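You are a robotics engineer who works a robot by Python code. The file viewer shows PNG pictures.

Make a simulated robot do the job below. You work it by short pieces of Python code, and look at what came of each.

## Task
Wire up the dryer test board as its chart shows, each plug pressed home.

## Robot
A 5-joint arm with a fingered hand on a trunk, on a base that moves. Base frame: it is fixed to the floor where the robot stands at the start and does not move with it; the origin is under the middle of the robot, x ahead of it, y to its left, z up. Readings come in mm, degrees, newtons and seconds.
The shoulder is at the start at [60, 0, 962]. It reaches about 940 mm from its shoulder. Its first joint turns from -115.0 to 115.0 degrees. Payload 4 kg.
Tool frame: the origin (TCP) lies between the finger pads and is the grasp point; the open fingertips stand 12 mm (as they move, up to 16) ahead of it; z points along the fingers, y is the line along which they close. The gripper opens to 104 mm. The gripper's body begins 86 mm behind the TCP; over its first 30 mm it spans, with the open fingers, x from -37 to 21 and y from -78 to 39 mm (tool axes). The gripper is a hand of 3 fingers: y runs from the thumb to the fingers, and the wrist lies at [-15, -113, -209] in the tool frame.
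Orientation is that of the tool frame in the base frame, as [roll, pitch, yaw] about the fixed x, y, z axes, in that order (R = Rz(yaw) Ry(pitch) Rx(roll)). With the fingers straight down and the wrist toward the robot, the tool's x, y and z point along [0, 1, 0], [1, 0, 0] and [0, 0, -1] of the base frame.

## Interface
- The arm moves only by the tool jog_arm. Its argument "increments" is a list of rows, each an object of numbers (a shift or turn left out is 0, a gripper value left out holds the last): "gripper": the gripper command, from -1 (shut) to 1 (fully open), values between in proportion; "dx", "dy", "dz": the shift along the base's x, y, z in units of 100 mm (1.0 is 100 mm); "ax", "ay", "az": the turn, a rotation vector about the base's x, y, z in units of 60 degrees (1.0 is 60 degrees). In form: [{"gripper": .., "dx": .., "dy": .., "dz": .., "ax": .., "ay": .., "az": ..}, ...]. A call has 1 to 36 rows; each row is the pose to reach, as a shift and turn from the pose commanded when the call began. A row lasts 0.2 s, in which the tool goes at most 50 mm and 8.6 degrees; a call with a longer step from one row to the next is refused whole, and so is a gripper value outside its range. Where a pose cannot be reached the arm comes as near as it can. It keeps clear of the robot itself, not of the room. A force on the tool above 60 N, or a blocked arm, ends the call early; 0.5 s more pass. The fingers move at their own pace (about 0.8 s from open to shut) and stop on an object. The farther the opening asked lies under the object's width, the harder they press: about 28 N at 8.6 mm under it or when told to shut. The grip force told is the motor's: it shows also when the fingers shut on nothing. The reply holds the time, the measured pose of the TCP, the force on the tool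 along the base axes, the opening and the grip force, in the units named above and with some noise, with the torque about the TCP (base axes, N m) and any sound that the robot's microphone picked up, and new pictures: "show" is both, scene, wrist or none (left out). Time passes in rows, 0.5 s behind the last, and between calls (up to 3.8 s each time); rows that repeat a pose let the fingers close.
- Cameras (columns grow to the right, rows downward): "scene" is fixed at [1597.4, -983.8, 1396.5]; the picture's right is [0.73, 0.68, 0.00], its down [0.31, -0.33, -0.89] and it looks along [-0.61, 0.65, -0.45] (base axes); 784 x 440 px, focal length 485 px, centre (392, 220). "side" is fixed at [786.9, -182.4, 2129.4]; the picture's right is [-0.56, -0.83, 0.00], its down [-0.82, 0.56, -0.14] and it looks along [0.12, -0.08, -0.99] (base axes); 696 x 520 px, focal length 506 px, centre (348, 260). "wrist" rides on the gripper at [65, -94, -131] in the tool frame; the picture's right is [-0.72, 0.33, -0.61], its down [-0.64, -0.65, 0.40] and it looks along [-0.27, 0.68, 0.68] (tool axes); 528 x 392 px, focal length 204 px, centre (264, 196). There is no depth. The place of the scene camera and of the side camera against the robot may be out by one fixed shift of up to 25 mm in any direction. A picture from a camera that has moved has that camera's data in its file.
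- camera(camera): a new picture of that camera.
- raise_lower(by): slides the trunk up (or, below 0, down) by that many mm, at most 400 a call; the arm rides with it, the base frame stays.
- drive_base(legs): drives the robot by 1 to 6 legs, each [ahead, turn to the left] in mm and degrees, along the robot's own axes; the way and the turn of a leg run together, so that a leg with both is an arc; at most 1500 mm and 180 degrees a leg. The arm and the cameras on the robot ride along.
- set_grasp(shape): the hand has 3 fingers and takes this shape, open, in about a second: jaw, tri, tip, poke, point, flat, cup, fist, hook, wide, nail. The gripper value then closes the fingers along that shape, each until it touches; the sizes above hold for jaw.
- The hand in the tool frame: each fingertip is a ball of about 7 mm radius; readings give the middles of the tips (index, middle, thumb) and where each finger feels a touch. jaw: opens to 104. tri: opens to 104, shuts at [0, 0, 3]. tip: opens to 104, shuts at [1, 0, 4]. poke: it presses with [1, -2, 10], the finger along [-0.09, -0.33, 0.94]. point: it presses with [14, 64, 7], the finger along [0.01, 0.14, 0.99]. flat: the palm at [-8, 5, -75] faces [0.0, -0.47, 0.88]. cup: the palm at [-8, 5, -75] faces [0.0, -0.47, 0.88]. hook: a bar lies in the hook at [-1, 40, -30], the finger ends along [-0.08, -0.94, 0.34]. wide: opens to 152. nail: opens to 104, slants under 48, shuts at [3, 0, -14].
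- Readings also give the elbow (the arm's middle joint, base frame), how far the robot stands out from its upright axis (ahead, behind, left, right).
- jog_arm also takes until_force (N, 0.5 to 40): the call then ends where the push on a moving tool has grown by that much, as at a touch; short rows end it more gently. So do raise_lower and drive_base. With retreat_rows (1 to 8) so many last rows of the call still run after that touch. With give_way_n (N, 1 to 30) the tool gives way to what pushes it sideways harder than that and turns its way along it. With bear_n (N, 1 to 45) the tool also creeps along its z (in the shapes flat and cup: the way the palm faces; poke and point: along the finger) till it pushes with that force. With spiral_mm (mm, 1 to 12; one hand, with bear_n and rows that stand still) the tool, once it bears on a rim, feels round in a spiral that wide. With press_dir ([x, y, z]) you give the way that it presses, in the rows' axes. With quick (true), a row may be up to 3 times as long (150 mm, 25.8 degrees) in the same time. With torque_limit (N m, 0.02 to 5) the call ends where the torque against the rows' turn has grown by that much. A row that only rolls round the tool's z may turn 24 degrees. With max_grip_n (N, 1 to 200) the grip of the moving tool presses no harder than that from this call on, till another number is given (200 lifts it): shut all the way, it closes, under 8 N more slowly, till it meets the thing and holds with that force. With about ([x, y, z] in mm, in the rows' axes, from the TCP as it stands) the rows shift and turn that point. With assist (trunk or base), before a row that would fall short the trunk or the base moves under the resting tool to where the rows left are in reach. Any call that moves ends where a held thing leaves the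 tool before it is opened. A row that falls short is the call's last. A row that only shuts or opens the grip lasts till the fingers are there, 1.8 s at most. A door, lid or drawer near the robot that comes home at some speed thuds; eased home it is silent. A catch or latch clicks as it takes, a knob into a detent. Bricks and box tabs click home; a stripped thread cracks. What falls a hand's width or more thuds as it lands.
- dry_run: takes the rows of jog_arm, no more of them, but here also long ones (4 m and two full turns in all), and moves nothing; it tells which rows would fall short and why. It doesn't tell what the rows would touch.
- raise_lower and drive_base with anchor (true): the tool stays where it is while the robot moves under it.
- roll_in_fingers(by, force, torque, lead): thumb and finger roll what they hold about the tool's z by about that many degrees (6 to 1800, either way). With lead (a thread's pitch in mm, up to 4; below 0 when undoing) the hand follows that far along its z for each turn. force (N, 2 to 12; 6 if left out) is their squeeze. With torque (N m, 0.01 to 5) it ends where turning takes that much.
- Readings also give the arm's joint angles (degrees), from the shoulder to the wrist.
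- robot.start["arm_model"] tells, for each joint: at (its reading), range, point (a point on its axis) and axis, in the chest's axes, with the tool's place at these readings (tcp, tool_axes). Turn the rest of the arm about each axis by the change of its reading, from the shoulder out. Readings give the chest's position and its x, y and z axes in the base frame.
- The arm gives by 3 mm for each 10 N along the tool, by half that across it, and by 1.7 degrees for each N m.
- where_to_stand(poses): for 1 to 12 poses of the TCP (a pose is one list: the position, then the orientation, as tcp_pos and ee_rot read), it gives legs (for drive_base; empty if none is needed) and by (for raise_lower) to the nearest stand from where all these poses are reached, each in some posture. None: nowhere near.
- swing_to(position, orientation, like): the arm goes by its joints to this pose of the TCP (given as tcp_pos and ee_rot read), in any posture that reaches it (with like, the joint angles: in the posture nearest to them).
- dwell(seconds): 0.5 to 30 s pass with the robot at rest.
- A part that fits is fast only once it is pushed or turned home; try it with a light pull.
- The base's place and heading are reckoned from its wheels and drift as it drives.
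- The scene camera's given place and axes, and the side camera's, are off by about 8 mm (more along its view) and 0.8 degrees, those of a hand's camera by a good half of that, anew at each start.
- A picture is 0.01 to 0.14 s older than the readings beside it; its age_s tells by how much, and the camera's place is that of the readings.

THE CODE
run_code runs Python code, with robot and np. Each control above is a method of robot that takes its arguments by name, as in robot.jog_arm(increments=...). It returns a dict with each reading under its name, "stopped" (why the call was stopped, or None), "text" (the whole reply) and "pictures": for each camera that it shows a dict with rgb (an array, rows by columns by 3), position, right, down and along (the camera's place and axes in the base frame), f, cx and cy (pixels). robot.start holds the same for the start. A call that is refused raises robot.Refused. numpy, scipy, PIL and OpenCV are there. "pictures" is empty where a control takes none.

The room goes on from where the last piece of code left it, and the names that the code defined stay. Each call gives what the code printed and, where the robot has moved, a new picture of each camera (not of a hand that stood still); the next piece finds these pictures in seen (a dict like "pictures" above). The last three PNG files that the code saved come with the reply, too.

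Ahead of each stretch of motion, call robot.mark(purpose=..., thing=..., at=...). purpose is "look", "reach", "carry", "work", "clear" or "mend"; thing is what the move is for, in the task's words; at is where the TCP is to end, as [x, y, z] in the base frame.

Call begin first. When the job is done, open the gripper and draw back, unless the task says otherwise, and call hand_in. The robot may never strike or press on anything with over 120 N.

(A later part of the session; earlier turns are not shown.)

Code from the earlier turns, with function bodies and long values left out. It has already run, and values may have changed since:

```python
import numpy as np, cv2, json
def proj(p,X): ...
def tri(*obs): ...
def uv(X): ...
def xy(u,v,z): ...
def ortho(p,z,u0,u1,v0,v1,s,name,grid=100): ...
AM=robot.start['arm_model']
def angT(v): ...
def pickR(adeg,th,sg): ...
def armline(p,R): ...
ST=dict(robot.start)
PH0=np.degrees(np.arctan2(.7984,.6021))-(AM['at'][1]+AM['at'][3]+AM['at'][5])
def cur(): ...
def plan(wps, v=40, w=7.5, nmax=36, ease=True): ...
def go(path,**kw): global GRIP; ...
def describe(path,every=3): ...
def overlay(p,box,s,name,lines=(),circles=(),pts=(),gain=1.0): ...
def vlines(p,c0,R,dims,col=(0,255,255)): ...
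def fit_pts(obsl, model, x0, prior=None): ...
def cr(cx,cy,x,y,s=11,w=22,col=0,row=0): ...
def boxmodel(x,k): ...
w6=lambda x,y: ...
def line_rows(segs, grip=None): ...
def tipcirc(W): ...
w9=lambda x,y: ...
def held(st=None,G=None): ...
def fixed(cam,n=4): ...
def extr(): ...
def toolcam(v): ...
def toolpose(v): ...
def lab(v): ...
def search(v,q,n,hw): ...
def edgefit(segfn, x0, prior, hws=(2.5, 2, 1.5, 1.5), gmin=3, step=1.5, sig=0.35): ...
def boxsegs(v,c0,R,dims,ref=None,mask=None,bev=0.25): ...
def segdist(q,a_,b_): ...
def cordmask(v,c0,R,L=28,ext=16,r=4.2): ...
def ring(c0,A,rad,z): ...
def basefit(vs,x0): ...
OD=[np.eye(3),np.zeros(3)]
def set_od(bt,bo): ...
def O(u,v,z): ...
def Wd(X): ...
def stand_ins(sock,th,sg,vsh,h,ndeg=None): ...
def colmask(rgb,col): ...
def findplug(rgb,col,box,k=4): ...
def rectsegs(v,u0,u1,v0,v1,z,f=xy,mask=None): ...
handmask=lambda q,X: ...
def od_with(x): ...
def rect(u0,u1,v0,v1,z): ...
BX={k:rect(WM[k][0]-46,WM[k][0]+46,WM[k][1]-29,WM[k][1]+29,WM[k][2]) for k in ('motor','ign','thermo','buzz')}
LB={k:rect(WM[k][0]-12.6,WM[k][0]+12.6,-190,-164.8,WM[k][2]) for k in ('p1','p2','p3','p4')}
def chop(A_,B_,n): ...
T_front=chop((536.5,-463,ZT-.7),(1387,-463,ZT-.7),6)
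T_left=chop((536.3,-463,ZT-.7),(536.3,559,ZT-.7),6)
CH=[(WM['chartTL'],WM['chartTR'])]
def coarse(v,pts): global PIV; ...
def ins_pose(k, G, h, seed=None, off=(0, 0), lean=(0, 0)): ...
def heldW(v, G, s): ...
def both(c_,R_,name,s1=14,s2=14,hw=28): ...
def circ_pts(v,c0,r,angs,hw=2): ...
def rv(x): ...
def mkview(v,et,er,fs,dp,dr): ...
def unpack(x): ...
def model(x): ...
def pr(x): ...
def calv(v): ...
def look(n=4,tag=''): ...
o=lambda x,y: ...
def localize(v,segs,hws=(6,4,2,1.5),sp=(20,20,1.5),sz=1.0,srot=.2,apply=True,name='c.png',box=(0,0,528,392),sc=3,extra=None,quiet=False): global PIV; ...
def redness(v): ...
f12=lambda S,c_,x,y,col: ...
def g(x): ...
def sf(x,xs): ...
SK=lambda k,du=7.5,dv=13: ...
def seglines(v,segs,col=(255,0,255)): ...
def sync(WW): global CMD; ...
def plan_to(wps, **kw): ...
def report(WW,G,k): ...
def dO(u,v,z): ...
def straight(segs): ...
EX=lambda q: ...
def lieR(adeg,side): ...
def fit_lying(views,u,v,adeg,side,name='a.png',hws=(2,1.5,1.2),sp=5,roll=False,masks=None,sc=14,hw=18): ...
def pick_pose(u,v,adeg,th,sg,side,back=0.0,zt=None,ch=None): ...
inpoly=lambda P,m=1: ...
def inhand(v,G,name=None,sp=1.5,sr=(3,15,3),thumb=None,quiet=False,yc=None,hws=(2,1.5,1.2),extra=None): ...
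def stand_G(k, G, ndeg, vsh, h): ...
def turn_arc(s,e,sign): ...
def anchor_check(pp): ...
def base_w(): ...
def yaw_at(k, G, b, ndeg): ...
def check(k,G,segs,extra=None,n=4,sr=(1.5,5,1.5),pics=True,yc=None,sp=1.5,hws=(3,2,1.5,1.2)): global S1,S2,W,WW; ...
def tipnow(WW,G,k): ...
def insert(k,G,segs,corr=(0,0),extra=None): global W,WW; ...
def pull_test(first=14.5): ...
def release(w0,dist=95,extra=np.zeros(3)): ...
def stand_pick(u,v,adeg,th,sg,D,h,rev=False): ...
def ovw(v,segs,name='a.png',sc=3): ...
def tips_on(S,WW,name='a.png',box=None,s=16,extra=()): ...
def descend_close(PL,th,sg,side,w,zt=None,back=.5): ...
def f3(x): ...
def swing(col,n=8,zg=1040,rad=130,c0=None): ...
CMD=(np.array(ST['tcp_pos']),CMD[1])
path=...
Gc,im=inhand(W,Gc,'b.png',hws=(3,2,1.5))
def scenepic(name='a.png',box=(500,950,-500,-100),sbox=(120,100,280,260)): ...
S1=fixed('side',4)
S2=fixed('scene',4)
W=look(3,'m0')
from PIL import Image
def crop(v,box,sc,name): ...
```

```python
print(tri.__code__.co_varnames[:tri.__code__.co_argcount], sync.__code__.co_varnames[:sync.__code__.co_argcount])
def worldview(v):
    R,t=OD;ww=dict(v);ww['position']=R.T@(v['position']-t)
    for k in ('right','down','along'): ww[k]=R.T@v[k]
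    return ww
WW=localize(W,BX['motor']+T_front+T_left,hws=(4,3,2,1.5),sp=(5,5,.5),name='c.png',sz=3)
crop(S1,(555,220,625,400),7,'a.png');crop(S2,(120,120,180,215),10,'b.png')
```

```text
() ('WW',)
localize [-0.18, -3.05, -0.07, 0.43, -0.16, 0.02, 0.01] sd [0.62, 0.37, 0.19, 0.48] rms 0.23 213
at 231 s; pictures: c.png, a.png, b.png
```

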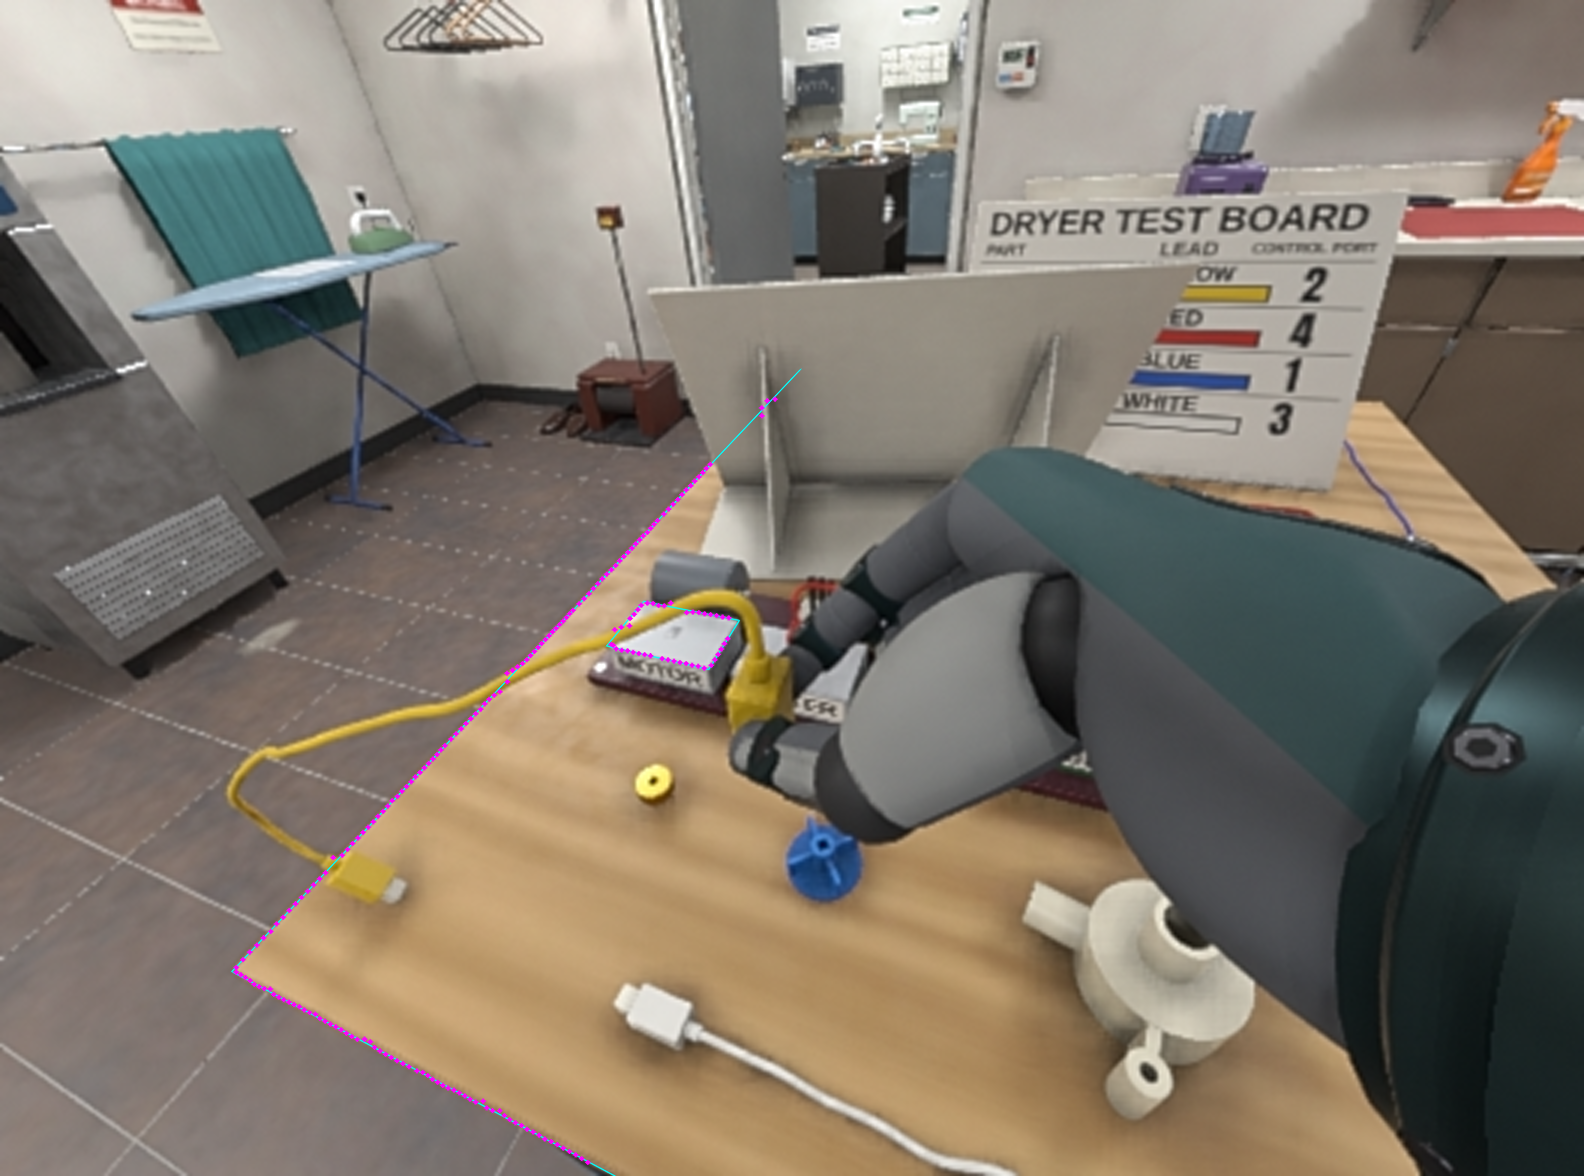

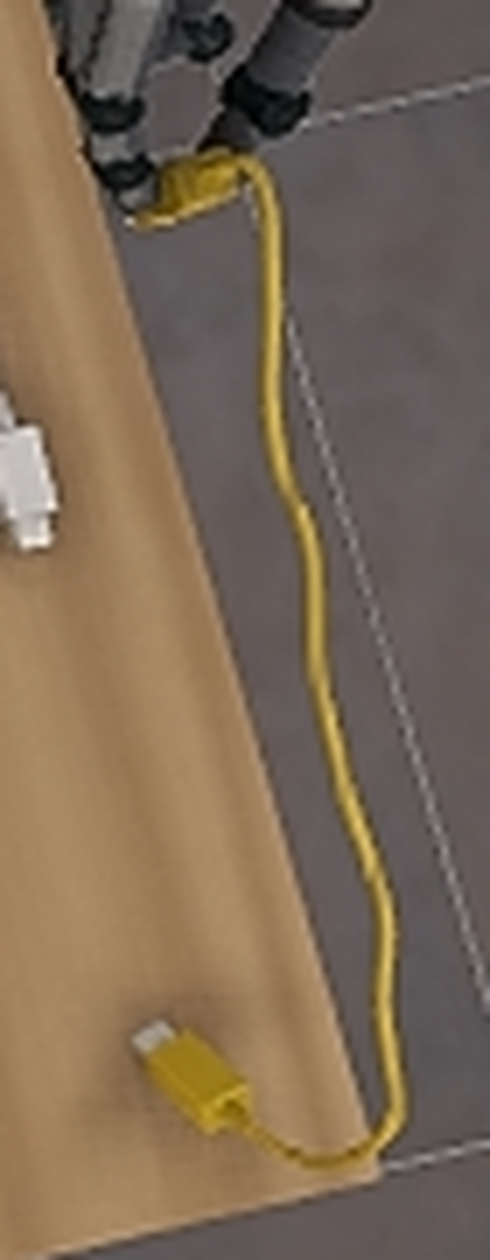

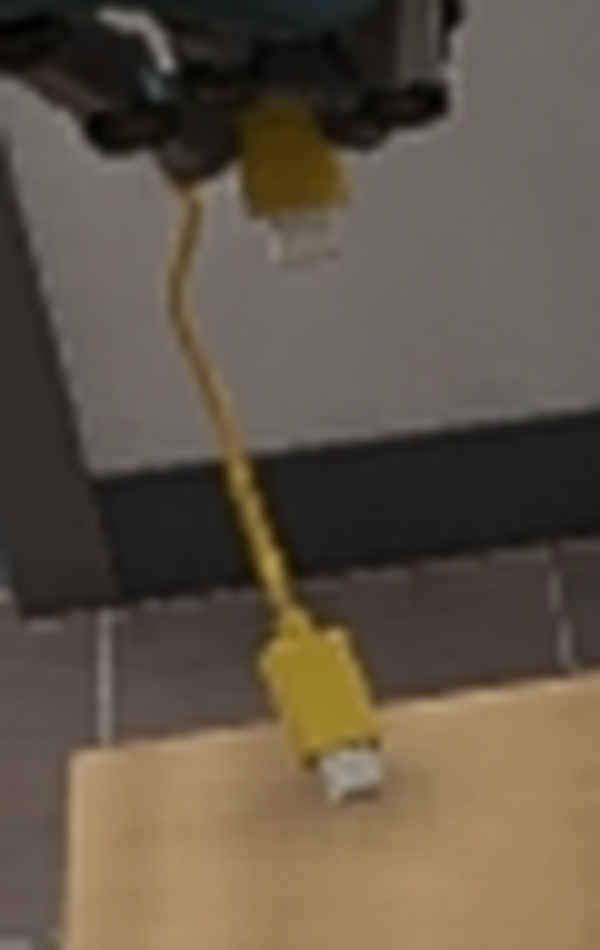

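```python
def ray(v,px): 
    d=v['along']+v['right']*(px[0]-v['cx'])/v['f']+v['down']*(px[1]-v['cy'])/v['f'];return v['position'],d/np.linalg.norm(d)
def tri2(obs):
    A=np.zeros((3,3));b=np.zeros(3)
    for v,px in obs:
        o,d=ray(v,px);P=np.eye(3)-np.outer(d,d);A+=P;b+=P@o
    X=np.linalg.solve(A,b);return X,[float(np.linalg.norm(proj(v,X)-px)) for v,px in obs]
sd=lambda x,y:np.array([555+x/7-.5,220+y/7-.5]);wr=lambda x,y:np.array([x/3-.5,y/3-.5]);sc_=lambda x,y:np.array([120+x/10-.5,120+y/10-.5])
for nm,o in [('tip',[(S1,sd(143,1035)),(WW,wr(403,892)),(S2,sc_(355,785))]),('rear',[(S1,sd(235,1110)),(WW,wr(332,863)),(S2,sc_(295,630))])]:
    X,e=tri2(o);print(nm,uv(X),np.round(e,1))
side=[(235,1110),(265,1140),(300,1160),(340,1163),(378,1148),(398,1115),(392,1060),(385,1000),(390,930),(375,875),(345,790),(318,680),(313,560),(303,510),(280,460),(270,370),(272,280),(272,210),(258,172),(235,162)]
wri=np.array([(332,863),(290,845),(255,820),(234,795),(238,775),(268,752),(330,737),(400,715),(455,706),(500,683),(560,655),(620,632),(680,605),(720,596),(745,610),(757,650)],float)
T=np.r_[0,np.cumsum(np.linalg.norm(np.diff(wri,axis=0),axis=1))];tt=np.linspace(0,T[-1],500);wd=np.c_[np.interp(tt,T,wri[:,0]),np.interp(tt,T,wri[:,1])]
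pts=[]
for s in side:
    res=[tri2([(S1,sd(*s)),(WW,wr(*w))]) for w in wd];e=[sum(r[1]) for r in res];i=int(np.argmin(e));pts.append(res[i][0]);print(s,uv(res[i][0]),round(e[i],1),wd[i].round())
pts=np.array(pts);print(np.linalg.norm(np.diff(pts,axis=0),axis=1).sum())
```

```text
tip [ 602.  -396.3  886.8] [0.9 0.6 1.2]
rear [ 577.1 -403.9  921.5] [0.7 0.9 0.7]
(235, 1110) [ 593.6 -366.5 1004.1] 0.2 [335. 735.]
(265, 1140) [ 582.6 -373.6 1003.1] 0.2 [310. 742.]
(300, 1160) [ 562.9 -407.8  946.2] 0.1 [287. 843.]
(340, 1163) [ 572.  -391.8 1007.8] 0.1 [259. 759.]
(378, 1148) [ 571.4 -409.8  996. ] 0.0 [239. 800.]
(398, 1115) [ 582.5 -411.9 1009.2] 0.8 [234. 795.]
(392, 1060) [ 598.2 -415.5 1008.9] 0.0 [247. 811.]
(385, 1000) [ 615.9 -419.  1008. ] 0.1 [266. 828.]
(390, 930) [ 637.1 -422.3 1016.9] 0.0 [280. 838.]
(375, 875) [ 653.8 -423.1 1015.9] 0.1 [305. 851.]
(345, 790) [ 687.  -392.7 1074.7] 0.0 [351. 730.]
(318, 680) [ 720.4 -386.8 1089.7] 0.1 [408. 714.]
(313, 560) [ 754.6 -386.6 1106.9] 0.1 [461. 703.]
(303, 510) [ 769.  -383.5 1115.9] 0.1 [491. 688.]
(280, 460) [ 784.2 -377.3 1123.5] 0.0 [533. 667.]
(270, 370) [ 809.  -374.5 1138.2] 0.2 [591. 643.]
(272, 280) [ 832.6 -374.3 1153.5] 0.0 [651. 618.]
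(272, 210) [ 850.8 -374.3 1164.1] 0.1 [706. 599.]
(258, 172) [ 861.7 -374.7 1161.9] 0.0 [746. 615.]
(235, 162) [ 865.2 -375.3 1151.4] 2.6 [757. 650.]
544.9469041106064
at 231 s; pictures: none, as the robot has not moved
```

```python
print(AM['range'],AM['at'],PH0)
for th in (30,40,50):
    for sg in (1,-1):
        R=pickR(270,th,sg);w,d,el=armline(xy(640,-380,888),R);print(th,sg,'dir',angT(d),'el',el,'wrist',uv(w))
print(ST['trunk travel left (down, up)'],ST['joint angles'])
```

```text
[[-112.0, 112.0], [-18.0, 155.0], [0.0, 0.0], [2.0, 147.0], [0.0, 0.0], [-115.0, 115.0], [-172.0, 172.0]] [-0.24, -5.64, 0.0, 83.36, 0.0, 65.26, 0.18] -90.0011611776074
30 1 dir -33.564650697401305 el 43.7595742757221 wrist [ 526.6 -288.4 1076.8]
30 -1 dir -146.43534930259872 el 43.7595742757221 wrist [ 753.4 -262.3 1061.7]
40 1 dir -40.463891027387994 el 37.718752807922286 wrist [ 526.6 -257.  1058. ]
40 -1 dir -139.53610897261206 el 37.718752807922286 wrist [ 753.4 -233.9 1038.6]
50 1 dir -45.47037547313961 el 30.887189252068083 wrist [ 526.6 -229.4 1034.1]
50 -1 dir -134.5296245268604 el 30.887189252068083 wrist [ 753.4 -210.  1011. ]
[-743.0, 247.0] [-9.9, 21.0, 0.0, 128.0, 0.0, -28.0, 57.0]
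at 231 s; pictures: none, as the robot has not moved
```

```python
path=plan_to([(O(945,-382,1122),33,57),(O(1008,-388,1090),36,57),(O(1020,-390,1035),36,57)],v=22,w=5);describe(path,2)
```

```text
11 rows; all in range: True
[ 845.1 -395.9 1121.1] wrist [1009.4 -512.6 1248.7] cam [ 897.  -496.6 1253. ] q [ -9.2  19.8 130.  -28.6  57. ] g -1.00
[ 886.4 -399.5 1121.1] wrist [1042.9 -522.9 1252.2] cam [ 931.4 -501.  1254.9] q [ -6.3  15.8 135.6 -29.3  57. ] g -1.00
[ 927.6 -402.6 1118.9] wrist [1074.4 -532.2 1254.9] cam [ 964.4 -503.8 1255.3] q [ -2.9  12.2 140.6 -29.1  57. ] g -1.00
[ 964.5 -404.7 1100.7] wrist [1100.7 -539.  1243.2] cam [ 992.5 -504.  1240.5] q [  0.5  12.1 144.5 -30.9  57. ] g -1.00
[ 983.5 -406.7 1065. ] wrist [1114.9 -544.4 1208.7] cam [1007.9 -506.1 1205.5] q [  2.4  18.  146.6 -38.6  57. ] g -1.00
[ 987.  -407.2 1034.1] wrist [1117.5 -545.7 1177.9] cam [1010.8 -506.7 1174.6] q [  2.7  24.7 146.3 -45.   57. ] g -1.00
[ 987.  -407.2 1034.1] wrist [1117.5 -545.7 1177.9] cam [1010.8 -506.7 1174.6] q [  2.7  24.7 146.3 -45.   57. ] g -1.00
at 231 s; pictures: none, as the robot has not moved
```

```python
THING='yellow lead'
path=plan_to([(O(945,-382,1122),35,57),(O(1003,-386,1088),40,57),(O(1012,-388,1030),40,57)],v=20,w=5);describe(path,3)
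robot.mark(purpose='mend',thing='yellow lead (lay the free plug flat)',at=[float(x) for x in path[-1][0]])
r=go(path)
S1=fixed('side',4);S2=fixed('scene',4);W=look(3,'m1')
crop(S1,(470,160,660,400),5,'a.png');crop(S2,(90,100,290,280),6,'b.png');crop(W,(0,0,528,392),2,'c.png')
```

```text
12 rows; all in range: True
[ 844.1 -395.9 1121.1] wrist [1008.3 -512.1 1249.3] cam [ 895.8 -496.2 1253.3] q [ -9.3  19.8 129.7 -28.2  57. ] g -1.00
[ 900.2 -400.8 1121.1] wrist [1051.3 -523.3 1259.1] cam [ 940.1 -499.4 1258.6] q [ -5.2  14.  136.6 -26.3  57. ] g -1.00
[ 953.  -402.9 1105.6] wrist [1087.1 -528.3 1257.8] cam [ 978.5 -495.5 1250.4] q [ -0.5  11.2 141.3 -23.9  57. ] g -1.00
[ 977.  -405.  1057.2] wrist [1104.1 -532.6 1213.6] cam [ 997.  -495.7 1204.1] q [  1.8  18.4 143.8 -32.2  57. ] g -1.00
[ 978.9 -405.4 1029.1] wrist [1105.6 -533.4 1185.5] cam [ 998.6 -496.2 1176.1] q [  2.   24.1 143.6 -37.7  57. ] g -1.00
stopped: None | t 233.6 | tcp(uv) [ 979.2 -405.9 1029.1] rot [-176.2, -39.9, 146.7] F [-0.3, 0.3, -1.2] M [0.0, 0.03, -0.01] w 15.3 f 27.7
   q [1.9, 24.2, 0.0, 143.4, 0.0, -37.7, 56.9] base [1293.1 -822.9  124.5] chest z 1229.5 tips [[1.1, 12.7, 2.7], [-7.3, -2.9, -58.0], [-0.4, -11.9, 2.1]] {'touch': [[0.7, 11.1, 2.6], None, [-0.4, -7.0, 1.3]], "joints allow a turn about the tool's z of": [0.0, 0.0]}
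   cmd-meas [-0.3  0.4  0. ] [-0.1  0.1 -0. ]
at 234 s; pictures: scene, wrist, side, a.png, b.png, c.png
```

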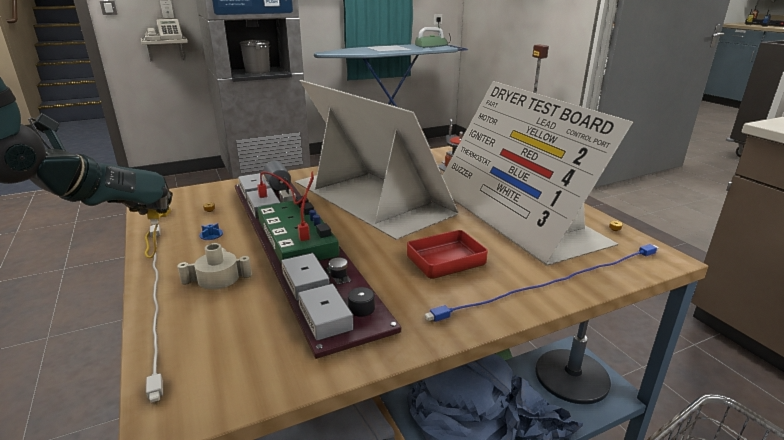

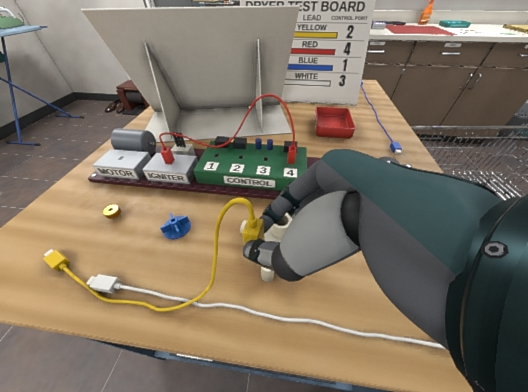

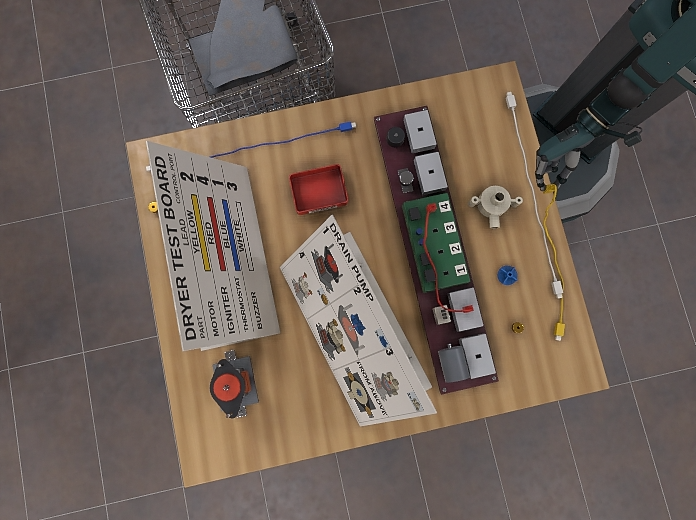

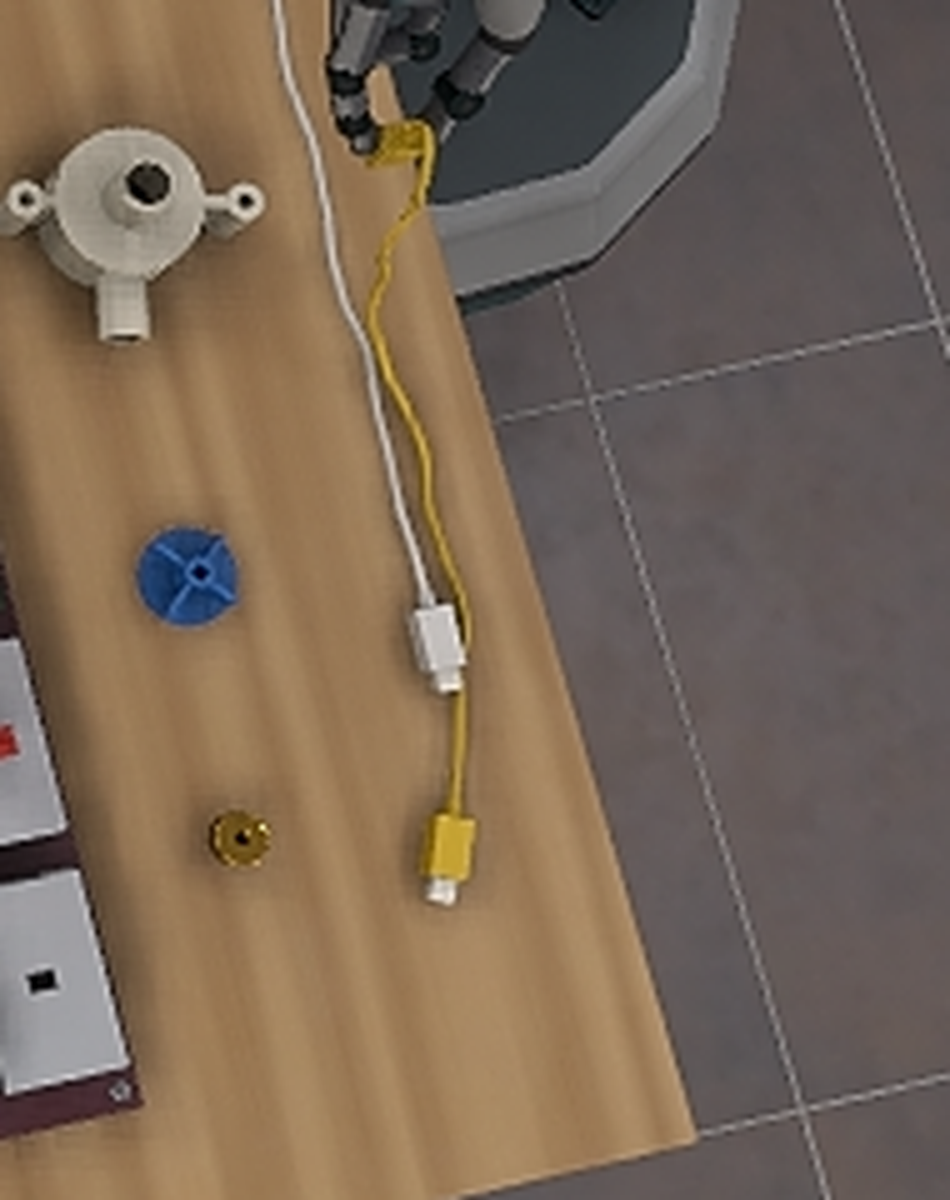

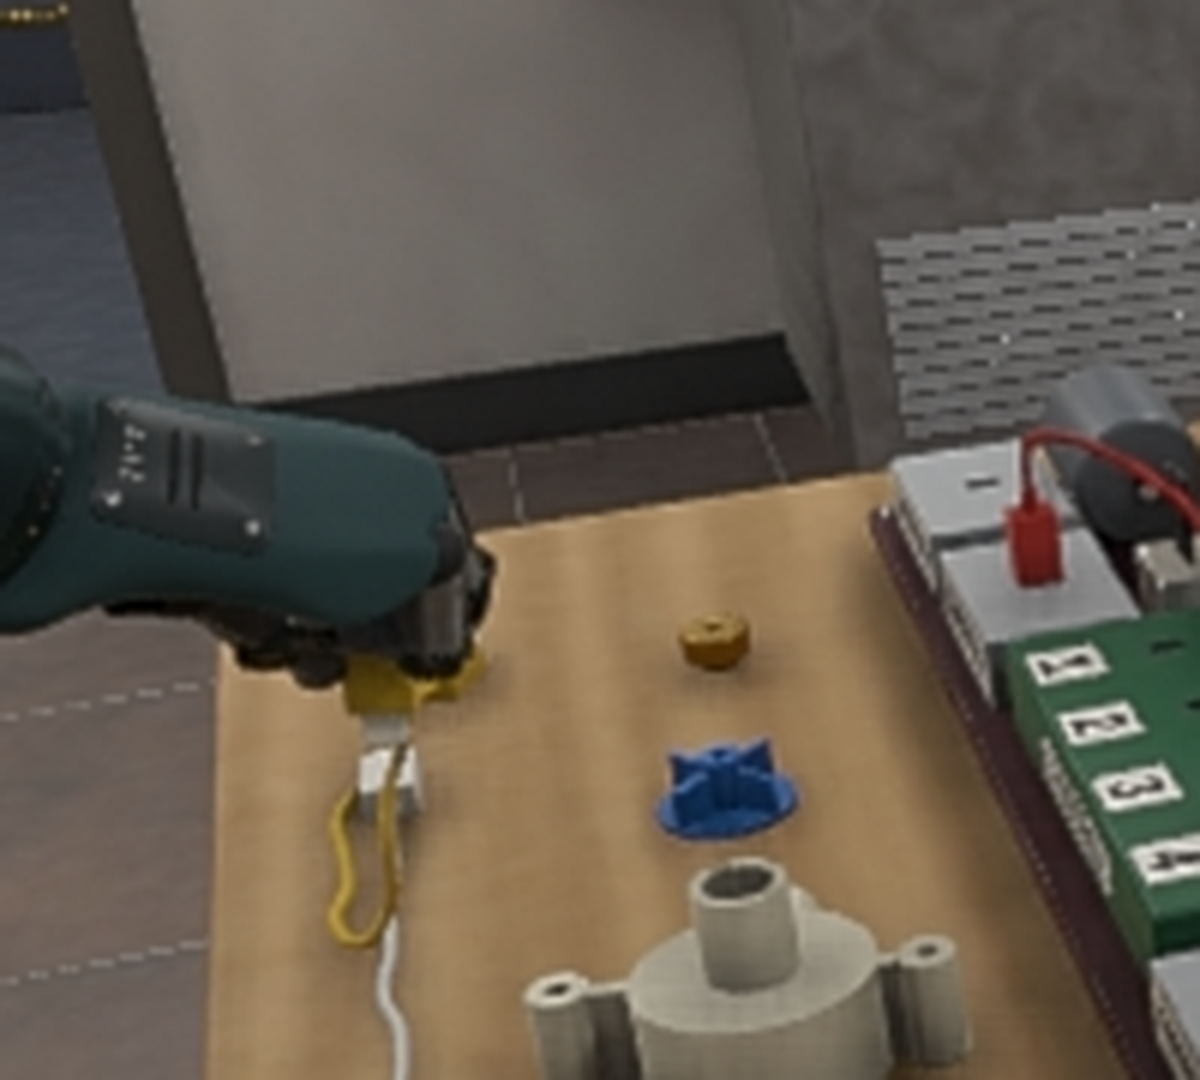

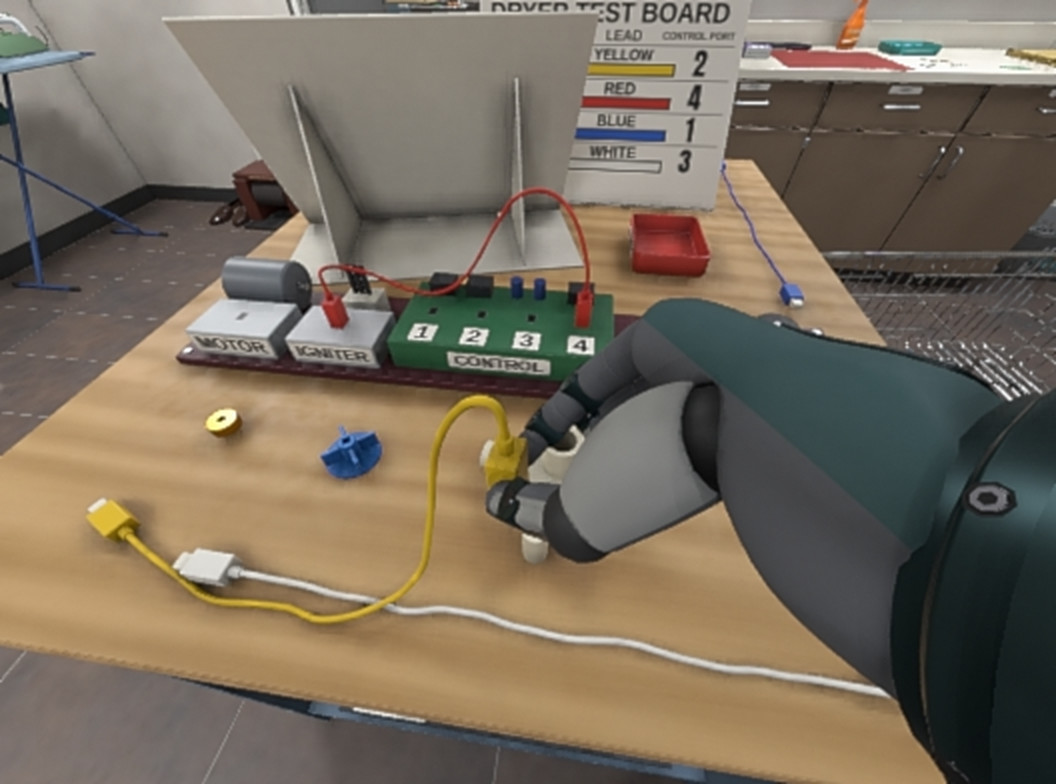

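```python
WW=localize(W,BX['motor']+BX['ign']+LB['p1']+LB['p2']+LB['p3']+T_front+T_left,hws=(3,2,1.5),sp=(3,3,.4),name='c.png',sz=3)
Gc,im=inhand(W,Gc,name='b.png',sr=(2,5,2),yc=Gc[0][1])
p,pi,ro,ye=ins_pose('motor',Gc,24);print(Wd(p),pi,ro,ye)
path=plan_to([(O(905,-378,1135),36,57),(O(790,-300,1140),pi,ro),(O(700,-190,1060),pi,ro),(p,pi,ro)],v=32,w=5);describe(path,2)
```

```text
localize [-0.91, -1.69, 0.05, -0.92, 0.02, 0.16, -0.01] sd [0.2, 0.11, 0.18, 0.22] rms 0.28 395
in hand: centre [3.4 0.8 4.8] tilt 48.5 axis y 3.4 spin 2.3 change [-0.4 -0.1  0.4  2.1 -0.5 -1. ] sd [0.3 0.4 0.4 0.9 0.6 0.7] rms 0.20 79
[ 686.6 -169.1  974.4] 39.342360222943604 58.503508462258246 1.7973056415887214
19 rows; all in range: True
[ 970.7 -407.9 1041.9] wrist [1100.6 -535.  1196.4] cam [ 992.9 -499.6 1187.9] q [  1.   22.  143.6 -36.1  57. ] g -1.00
[ 934.3 -411.1 1091.3] wrist [1075.6 -533.6 1239.3] cam [ 965.7 -505.3 1234. ] q [ -2.9  14.9 141.1 -28.6  57. ] g -1.00
[ 887.3 -404.3 1129.7] wrist [1038.2 -519.9 1273.7] cam [ 926.6 -498.6 1270.4] q [ -6.5  13.1 134.2 -21.2  57. ] g -1.00
[ 830.5 -383.2 1136.9] wrist [ 985.8 -489.6 1283.4] cam [ 873.3 -473.5 1279.1] q [ -9.4  18.9 122.9 -14.8  57.4] g -1.00
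[ 779.6 -348.5 1138.8] wrist [ 933.8 -448.5 1290.9] cam [ 821.3 -433.8 1284.5] q [-10.6  26.4 109.   -6.6  58.3] g -1.00
[ 734.2 -307.5 1135.5] wrist [ 887.9 -405.9 1289.1] cam [ 775.4 -391.4 1282.1] q [-10.8  35.   94.6  -0.2  58.5] g -1.00
[ 696.4 -265.4 1111.6] wrist [ 849.7 -364.4 1265.2] cam [ 737.3 -349.5 1258.2] q [-10.6  45.5  80.    3.8  58.5] g -1.00
[ 666.2 -227.9 1073.5] wrist [ 818.9 -327.9 1227.1] cam [ 706.5 -312.3 1220.1] q [-10.2  57.1  64.7   7.5  58.5] g -1.00
[ 650.1 -205.6 1019. ] wrist [ 802.3 -306.3 1172.6] cam [ 690.  -290.1 1165.5] q [-9.9 68.2 52.3  8.8 58.5] g -1.00
[ 645.7 -198.8  973.6] wrist [ 797.8 -299.8 1127.1] cam [ 685.5 -283.4 1120.1] q [-9.8 75.6 45.4  8.3 58.5] g -1.00
[ 645.7 -198.8  973.6] wrist [ 797.8 -299.8 1127.1] cam [ 685.5 -283.4 1120.1] q [-9.8 75.6 45.4  8.3 58.5] g -1.00
at 234 s; pictures: c.png, b.png
```

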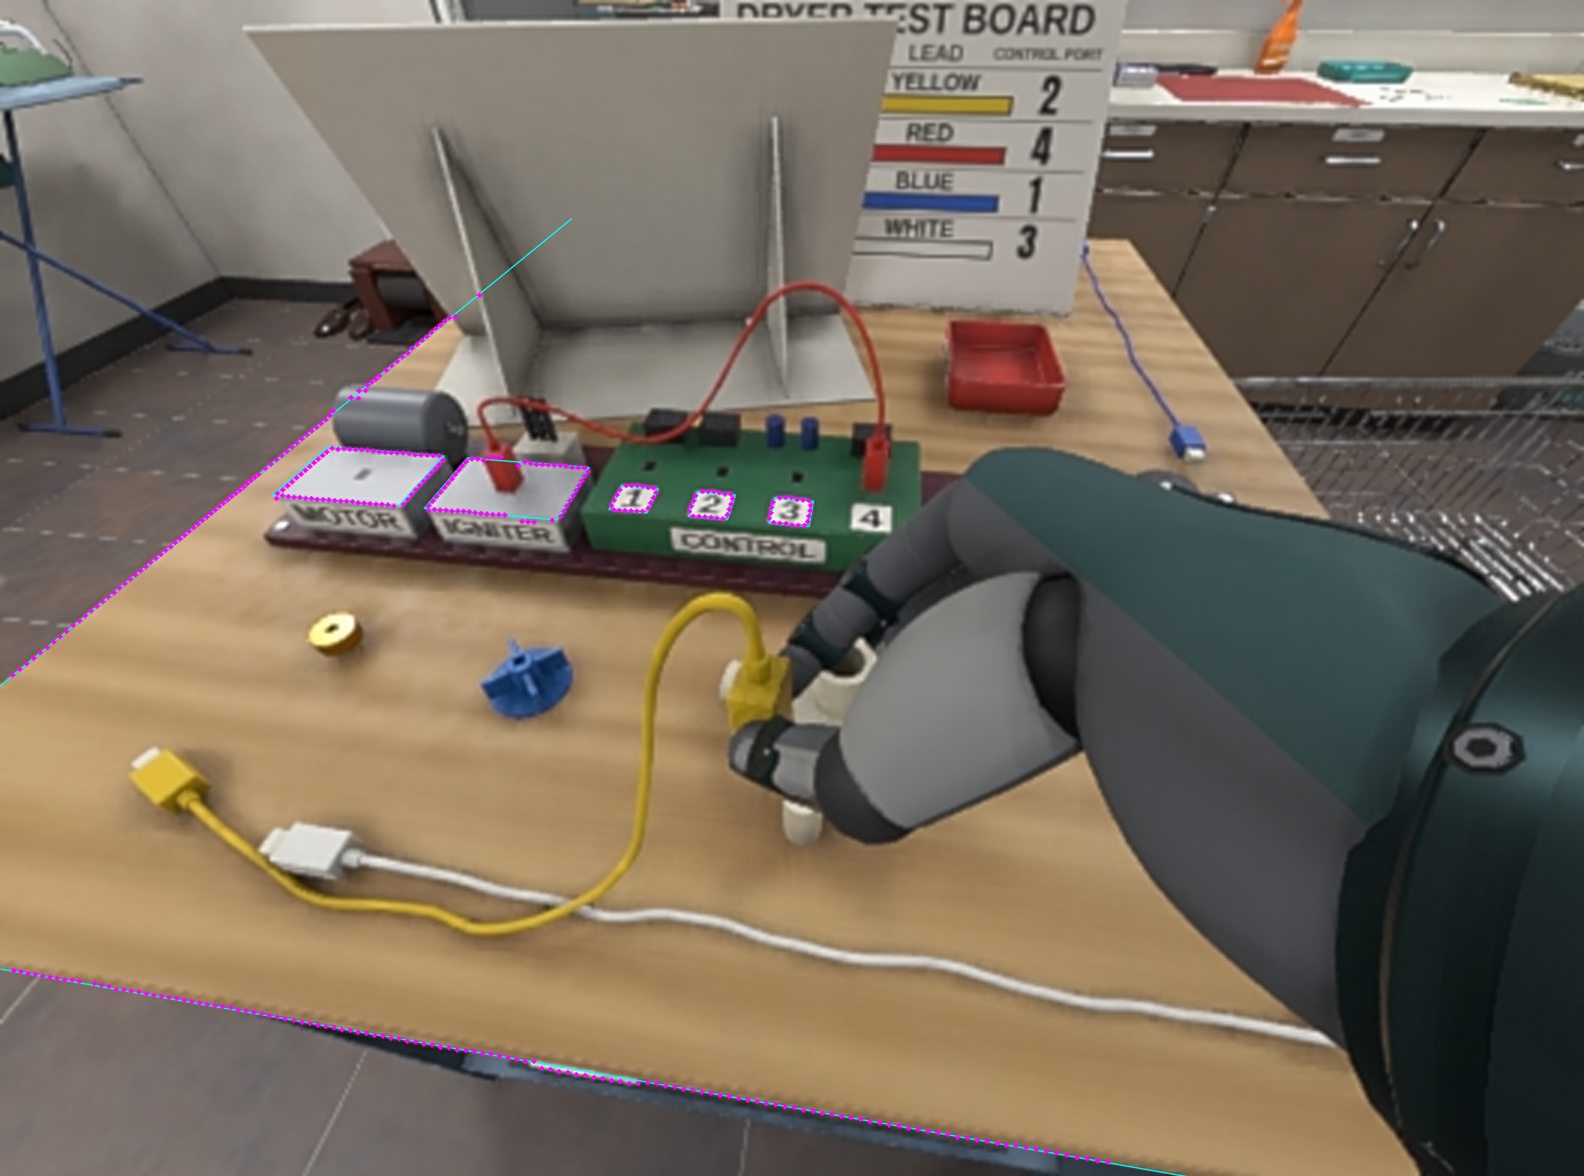

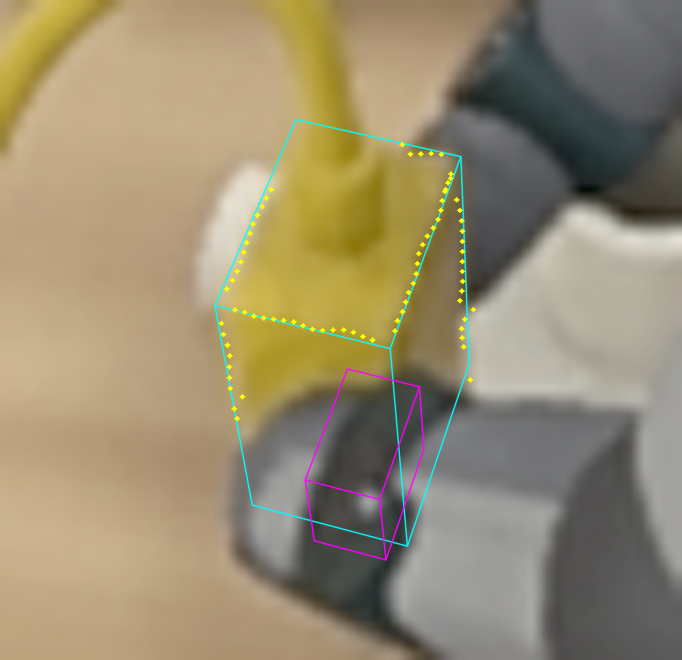

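```python
robot.mark(purpose='carry',thing='yellow plug to the motor',at=[float(x) for x in path[-1][0]])
r=go(path)
segs=BX['motor']+BX['ign']+T_left
Gc=check('motor',Gc,segs)
scenepic('c.png')
```

```text
stopped: None | t 237.9 | tcp(uv) [ 645.5 -198.5  973.3] rot [-175.5, -41.0, 157.2] F [-0.2, -0.3, -0.4] M [0.01, 0.01, 0.01] w 15.0 f 28.0
   q [-9.7, 76.1, 0.0, 44.5, 0.0, 9.0, 58.3] base [1293.  -823.   124.5] chest z 1229.5 tips [[1.1, 12.7, 2.7], [-7.3, -2.9, -58.0], [1.3, -12.0, 0.9]] {'touch': [[1.0, 11.5, 3.1], None, [1.4, -7.1, 2.3]], "joints allow a turn about the tool's z of": [0.0, 0.0]}
   cmd-meas [ 0.3 -0.2  0.3] [ 0.   0.3 -0.1]
localize [1.2, 4.15, 0.25, 6.83, 0.13, -1.16, -0.11] sd [0.11, 0.1, 0.17, 0.2] rms 0.20 224
in hand: centre [4.  1.  4.7] tilt 48.2 axis y 1.6 spin 2.2 change [ 0.6  0.2 -0.1  1.2 -0.4  1.2] sd [0.3 0.3 0.4 0.8 0.6 0.6] rms 0.27 80
tip end - socket [-0.9 -2.8 31.5] lean [1.3 0.5] yaw 1.5
tip end - socket [-1.1 -3.3 32. ] lean [ 1.7 -1.3] yaw 1.3
at 238 s; pictures: scene, wrist, side, a.png, b.png, c.png
```

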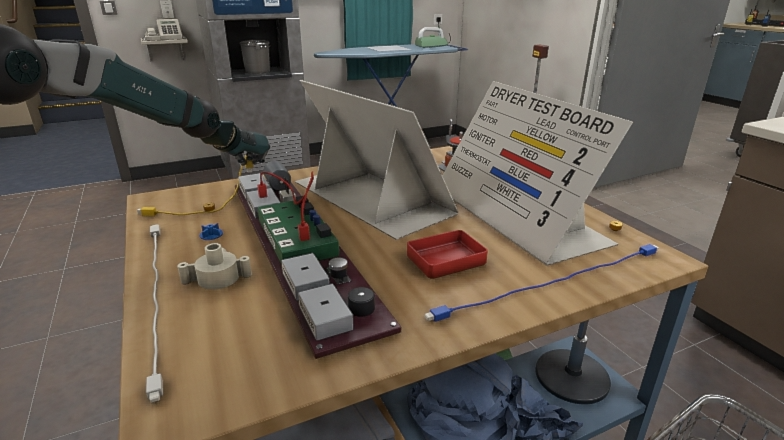

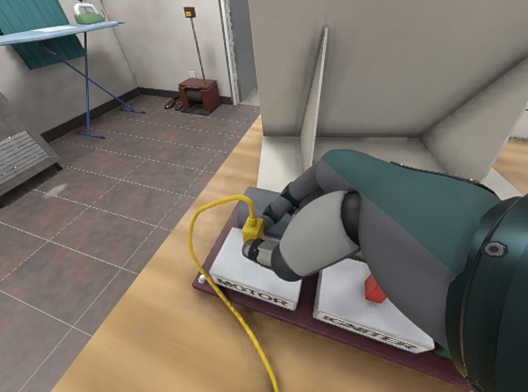

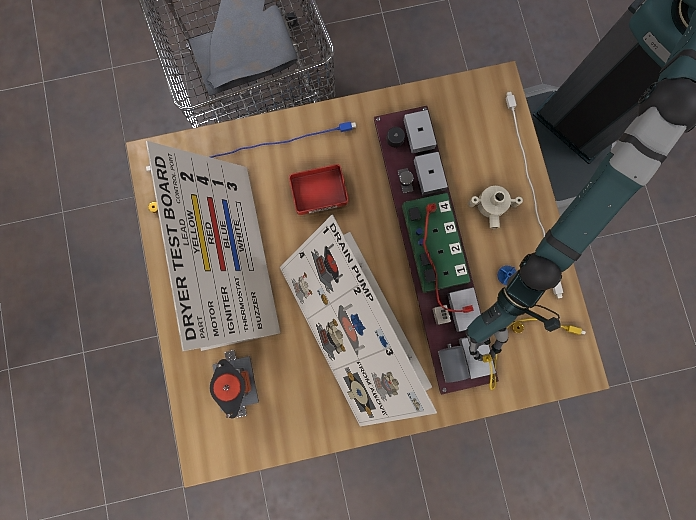

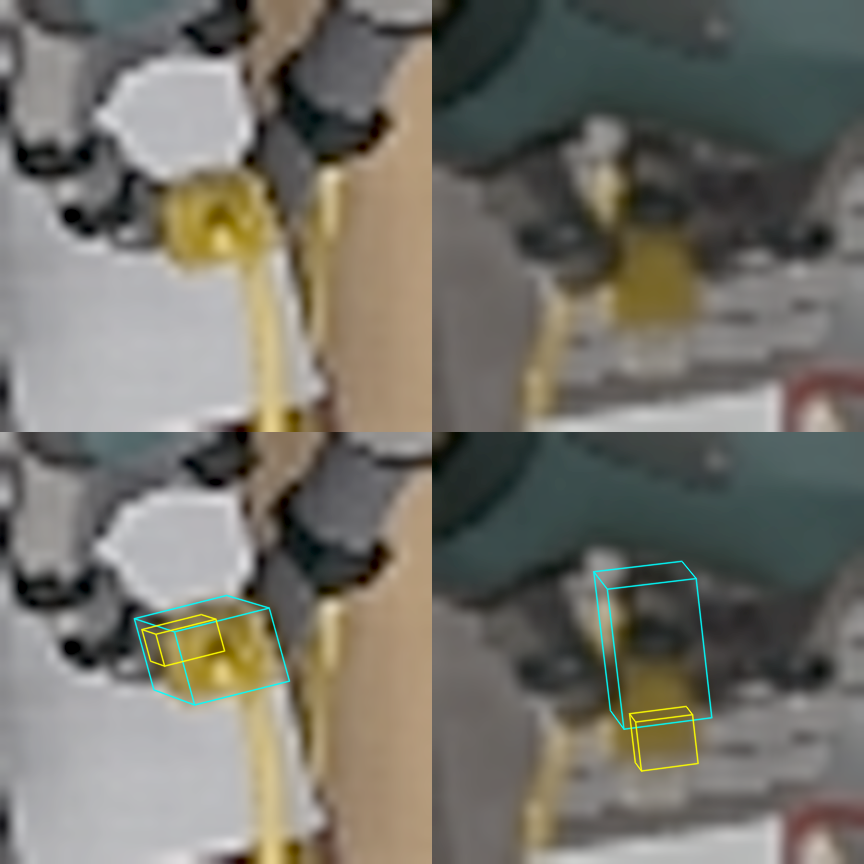

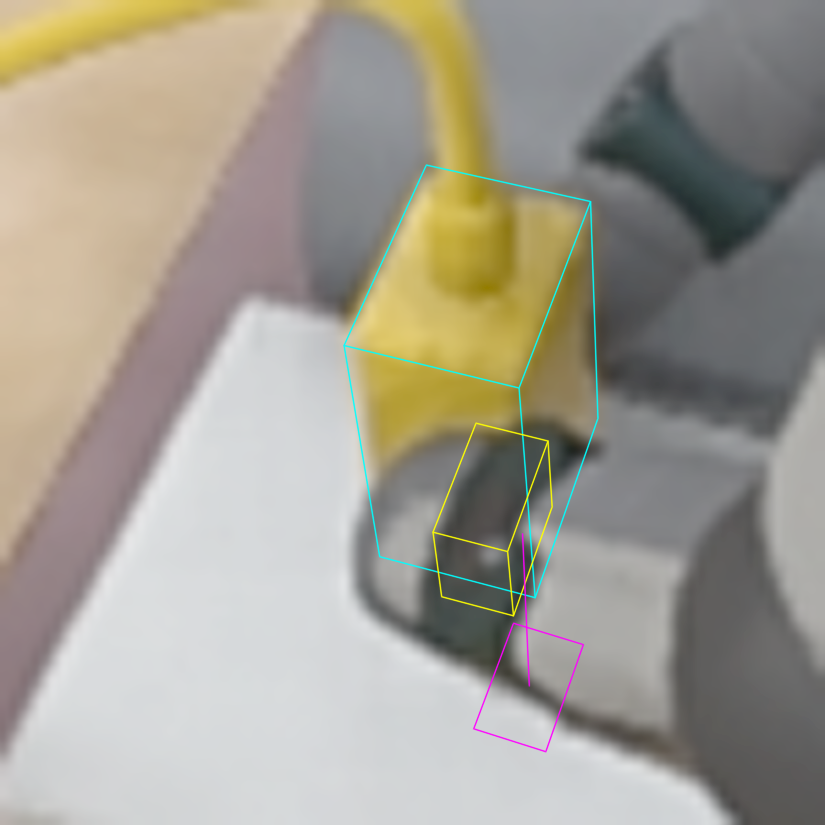

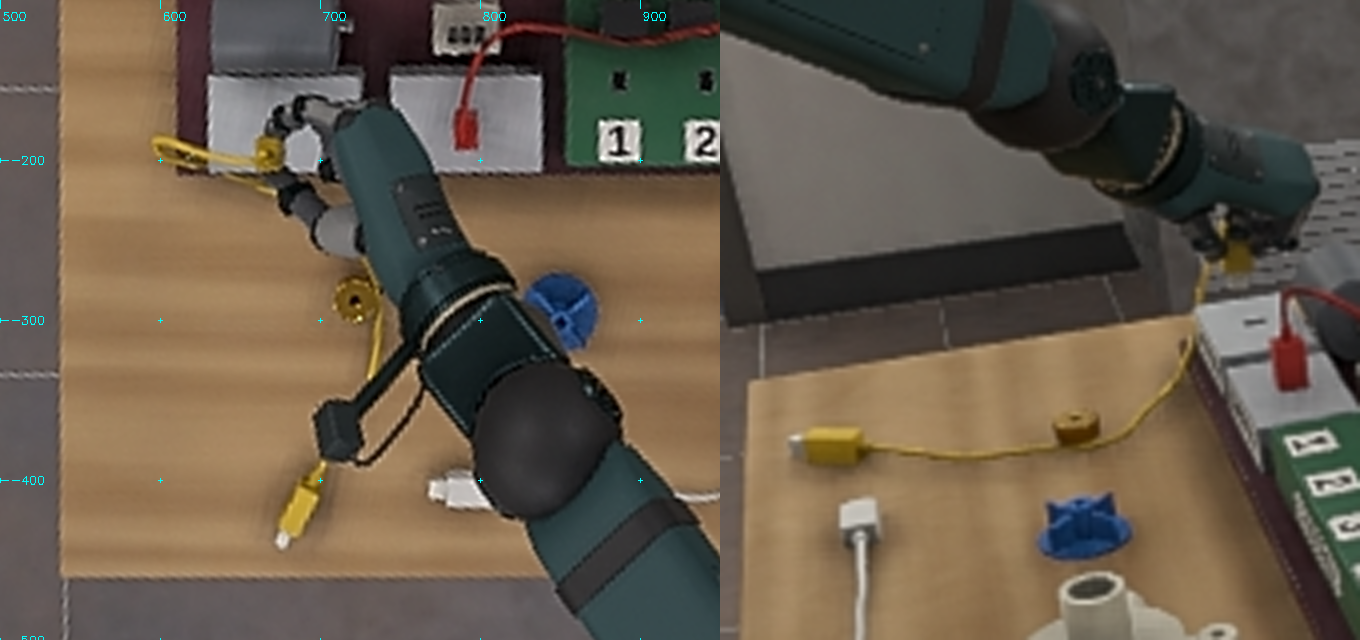

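```python
R,t=od_with(np.array([-1.2,-4.15,-.25,0,0,0,0]));OD[0],OD[1]=R,t
ovw(worldview(W),BX['motor']+BX['ign']+T_left,'a.png',3)
print(BX['motor'],BX['ign'],T_left)
```

```text
[((np.float64(634.8711461692589), np.float64(-197.26941885649916), np.float64(923.8166336809047)), (np.float64(726.8711461692589), np.float64(-197.26941885649916), np.float64(923.8166336809047))), ((np.float64(726.8711461692589), np.float64(-197.26941885649916), np.float64(923.8166336809047)), (np.float64(726.8711461692589), np.float64(-139.26941885649916), np.float64(923.8166336809047))), ((np.float64(726.8711461692589), np.float64(-139.26941885649916), np.float64(923.8166336809047)), (np.float64(634.8711461692589), np.float64(-139.26941885649916), np.float64(923.8166336809047))), ((np.float64(634.8711461692589), np.float64(-139.26941885649916), np.float64(923.8166336809047)), (np.float64(634.8711461692589), np.float64(-197.26941885649916), np.float64(923.8166336809047)))] [((np.float64(745.2418519743034), np.float64(-197.2845723625171), np.float64(923.7712783084335)), (np.float64(837.2418519743034), np.float64(-197.2845723625171), np.float64(923.7712783084335))), ((np.float64(837.2418519743034), np.float64(-197.2845723625171), np.float64(923.7712783084335)), (np.float64(837.2418519743034), np.float64(-139.2845723625171), np.float64(923.7712783084335))), ((np.float64(837.2418519743034), np.float64(-139.2845723625171), np.float64(923.7712783084335)), (np.float64(745.2418519743034), np.float64(-139.2845723625171), np.float64(923.7712783084335))), ((np.float64(745.2418519743034), np.float64(-139.2845723625171), np.float64(923.7712783084335)), (np.float64(745.2418519743034), np.float64(-197.2845723625171), np.float64(923.7712783084335)))] [(array([ 536.3, -463. ,  879.8]), array([ 536.3, -292.7,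  879.8])), (array([ 536.3, -292.7,  879.8]), array([ 536.3, -122.3,  879.8])), (array([ 536.3, -122.3,  879.8]), array([536.3,  48. , 879.8])), (array([536.3,  48. , 879.8]), array([536.3, 218.3, 879.8])), (array([536.3, 218.3, 879.8]), array([536.3, 388.7, 879.8])), (array([536.3, 388.7, 879.8]), array([536.3, 559. , 879.8]))]
at 238 s; pictures: a.png
```

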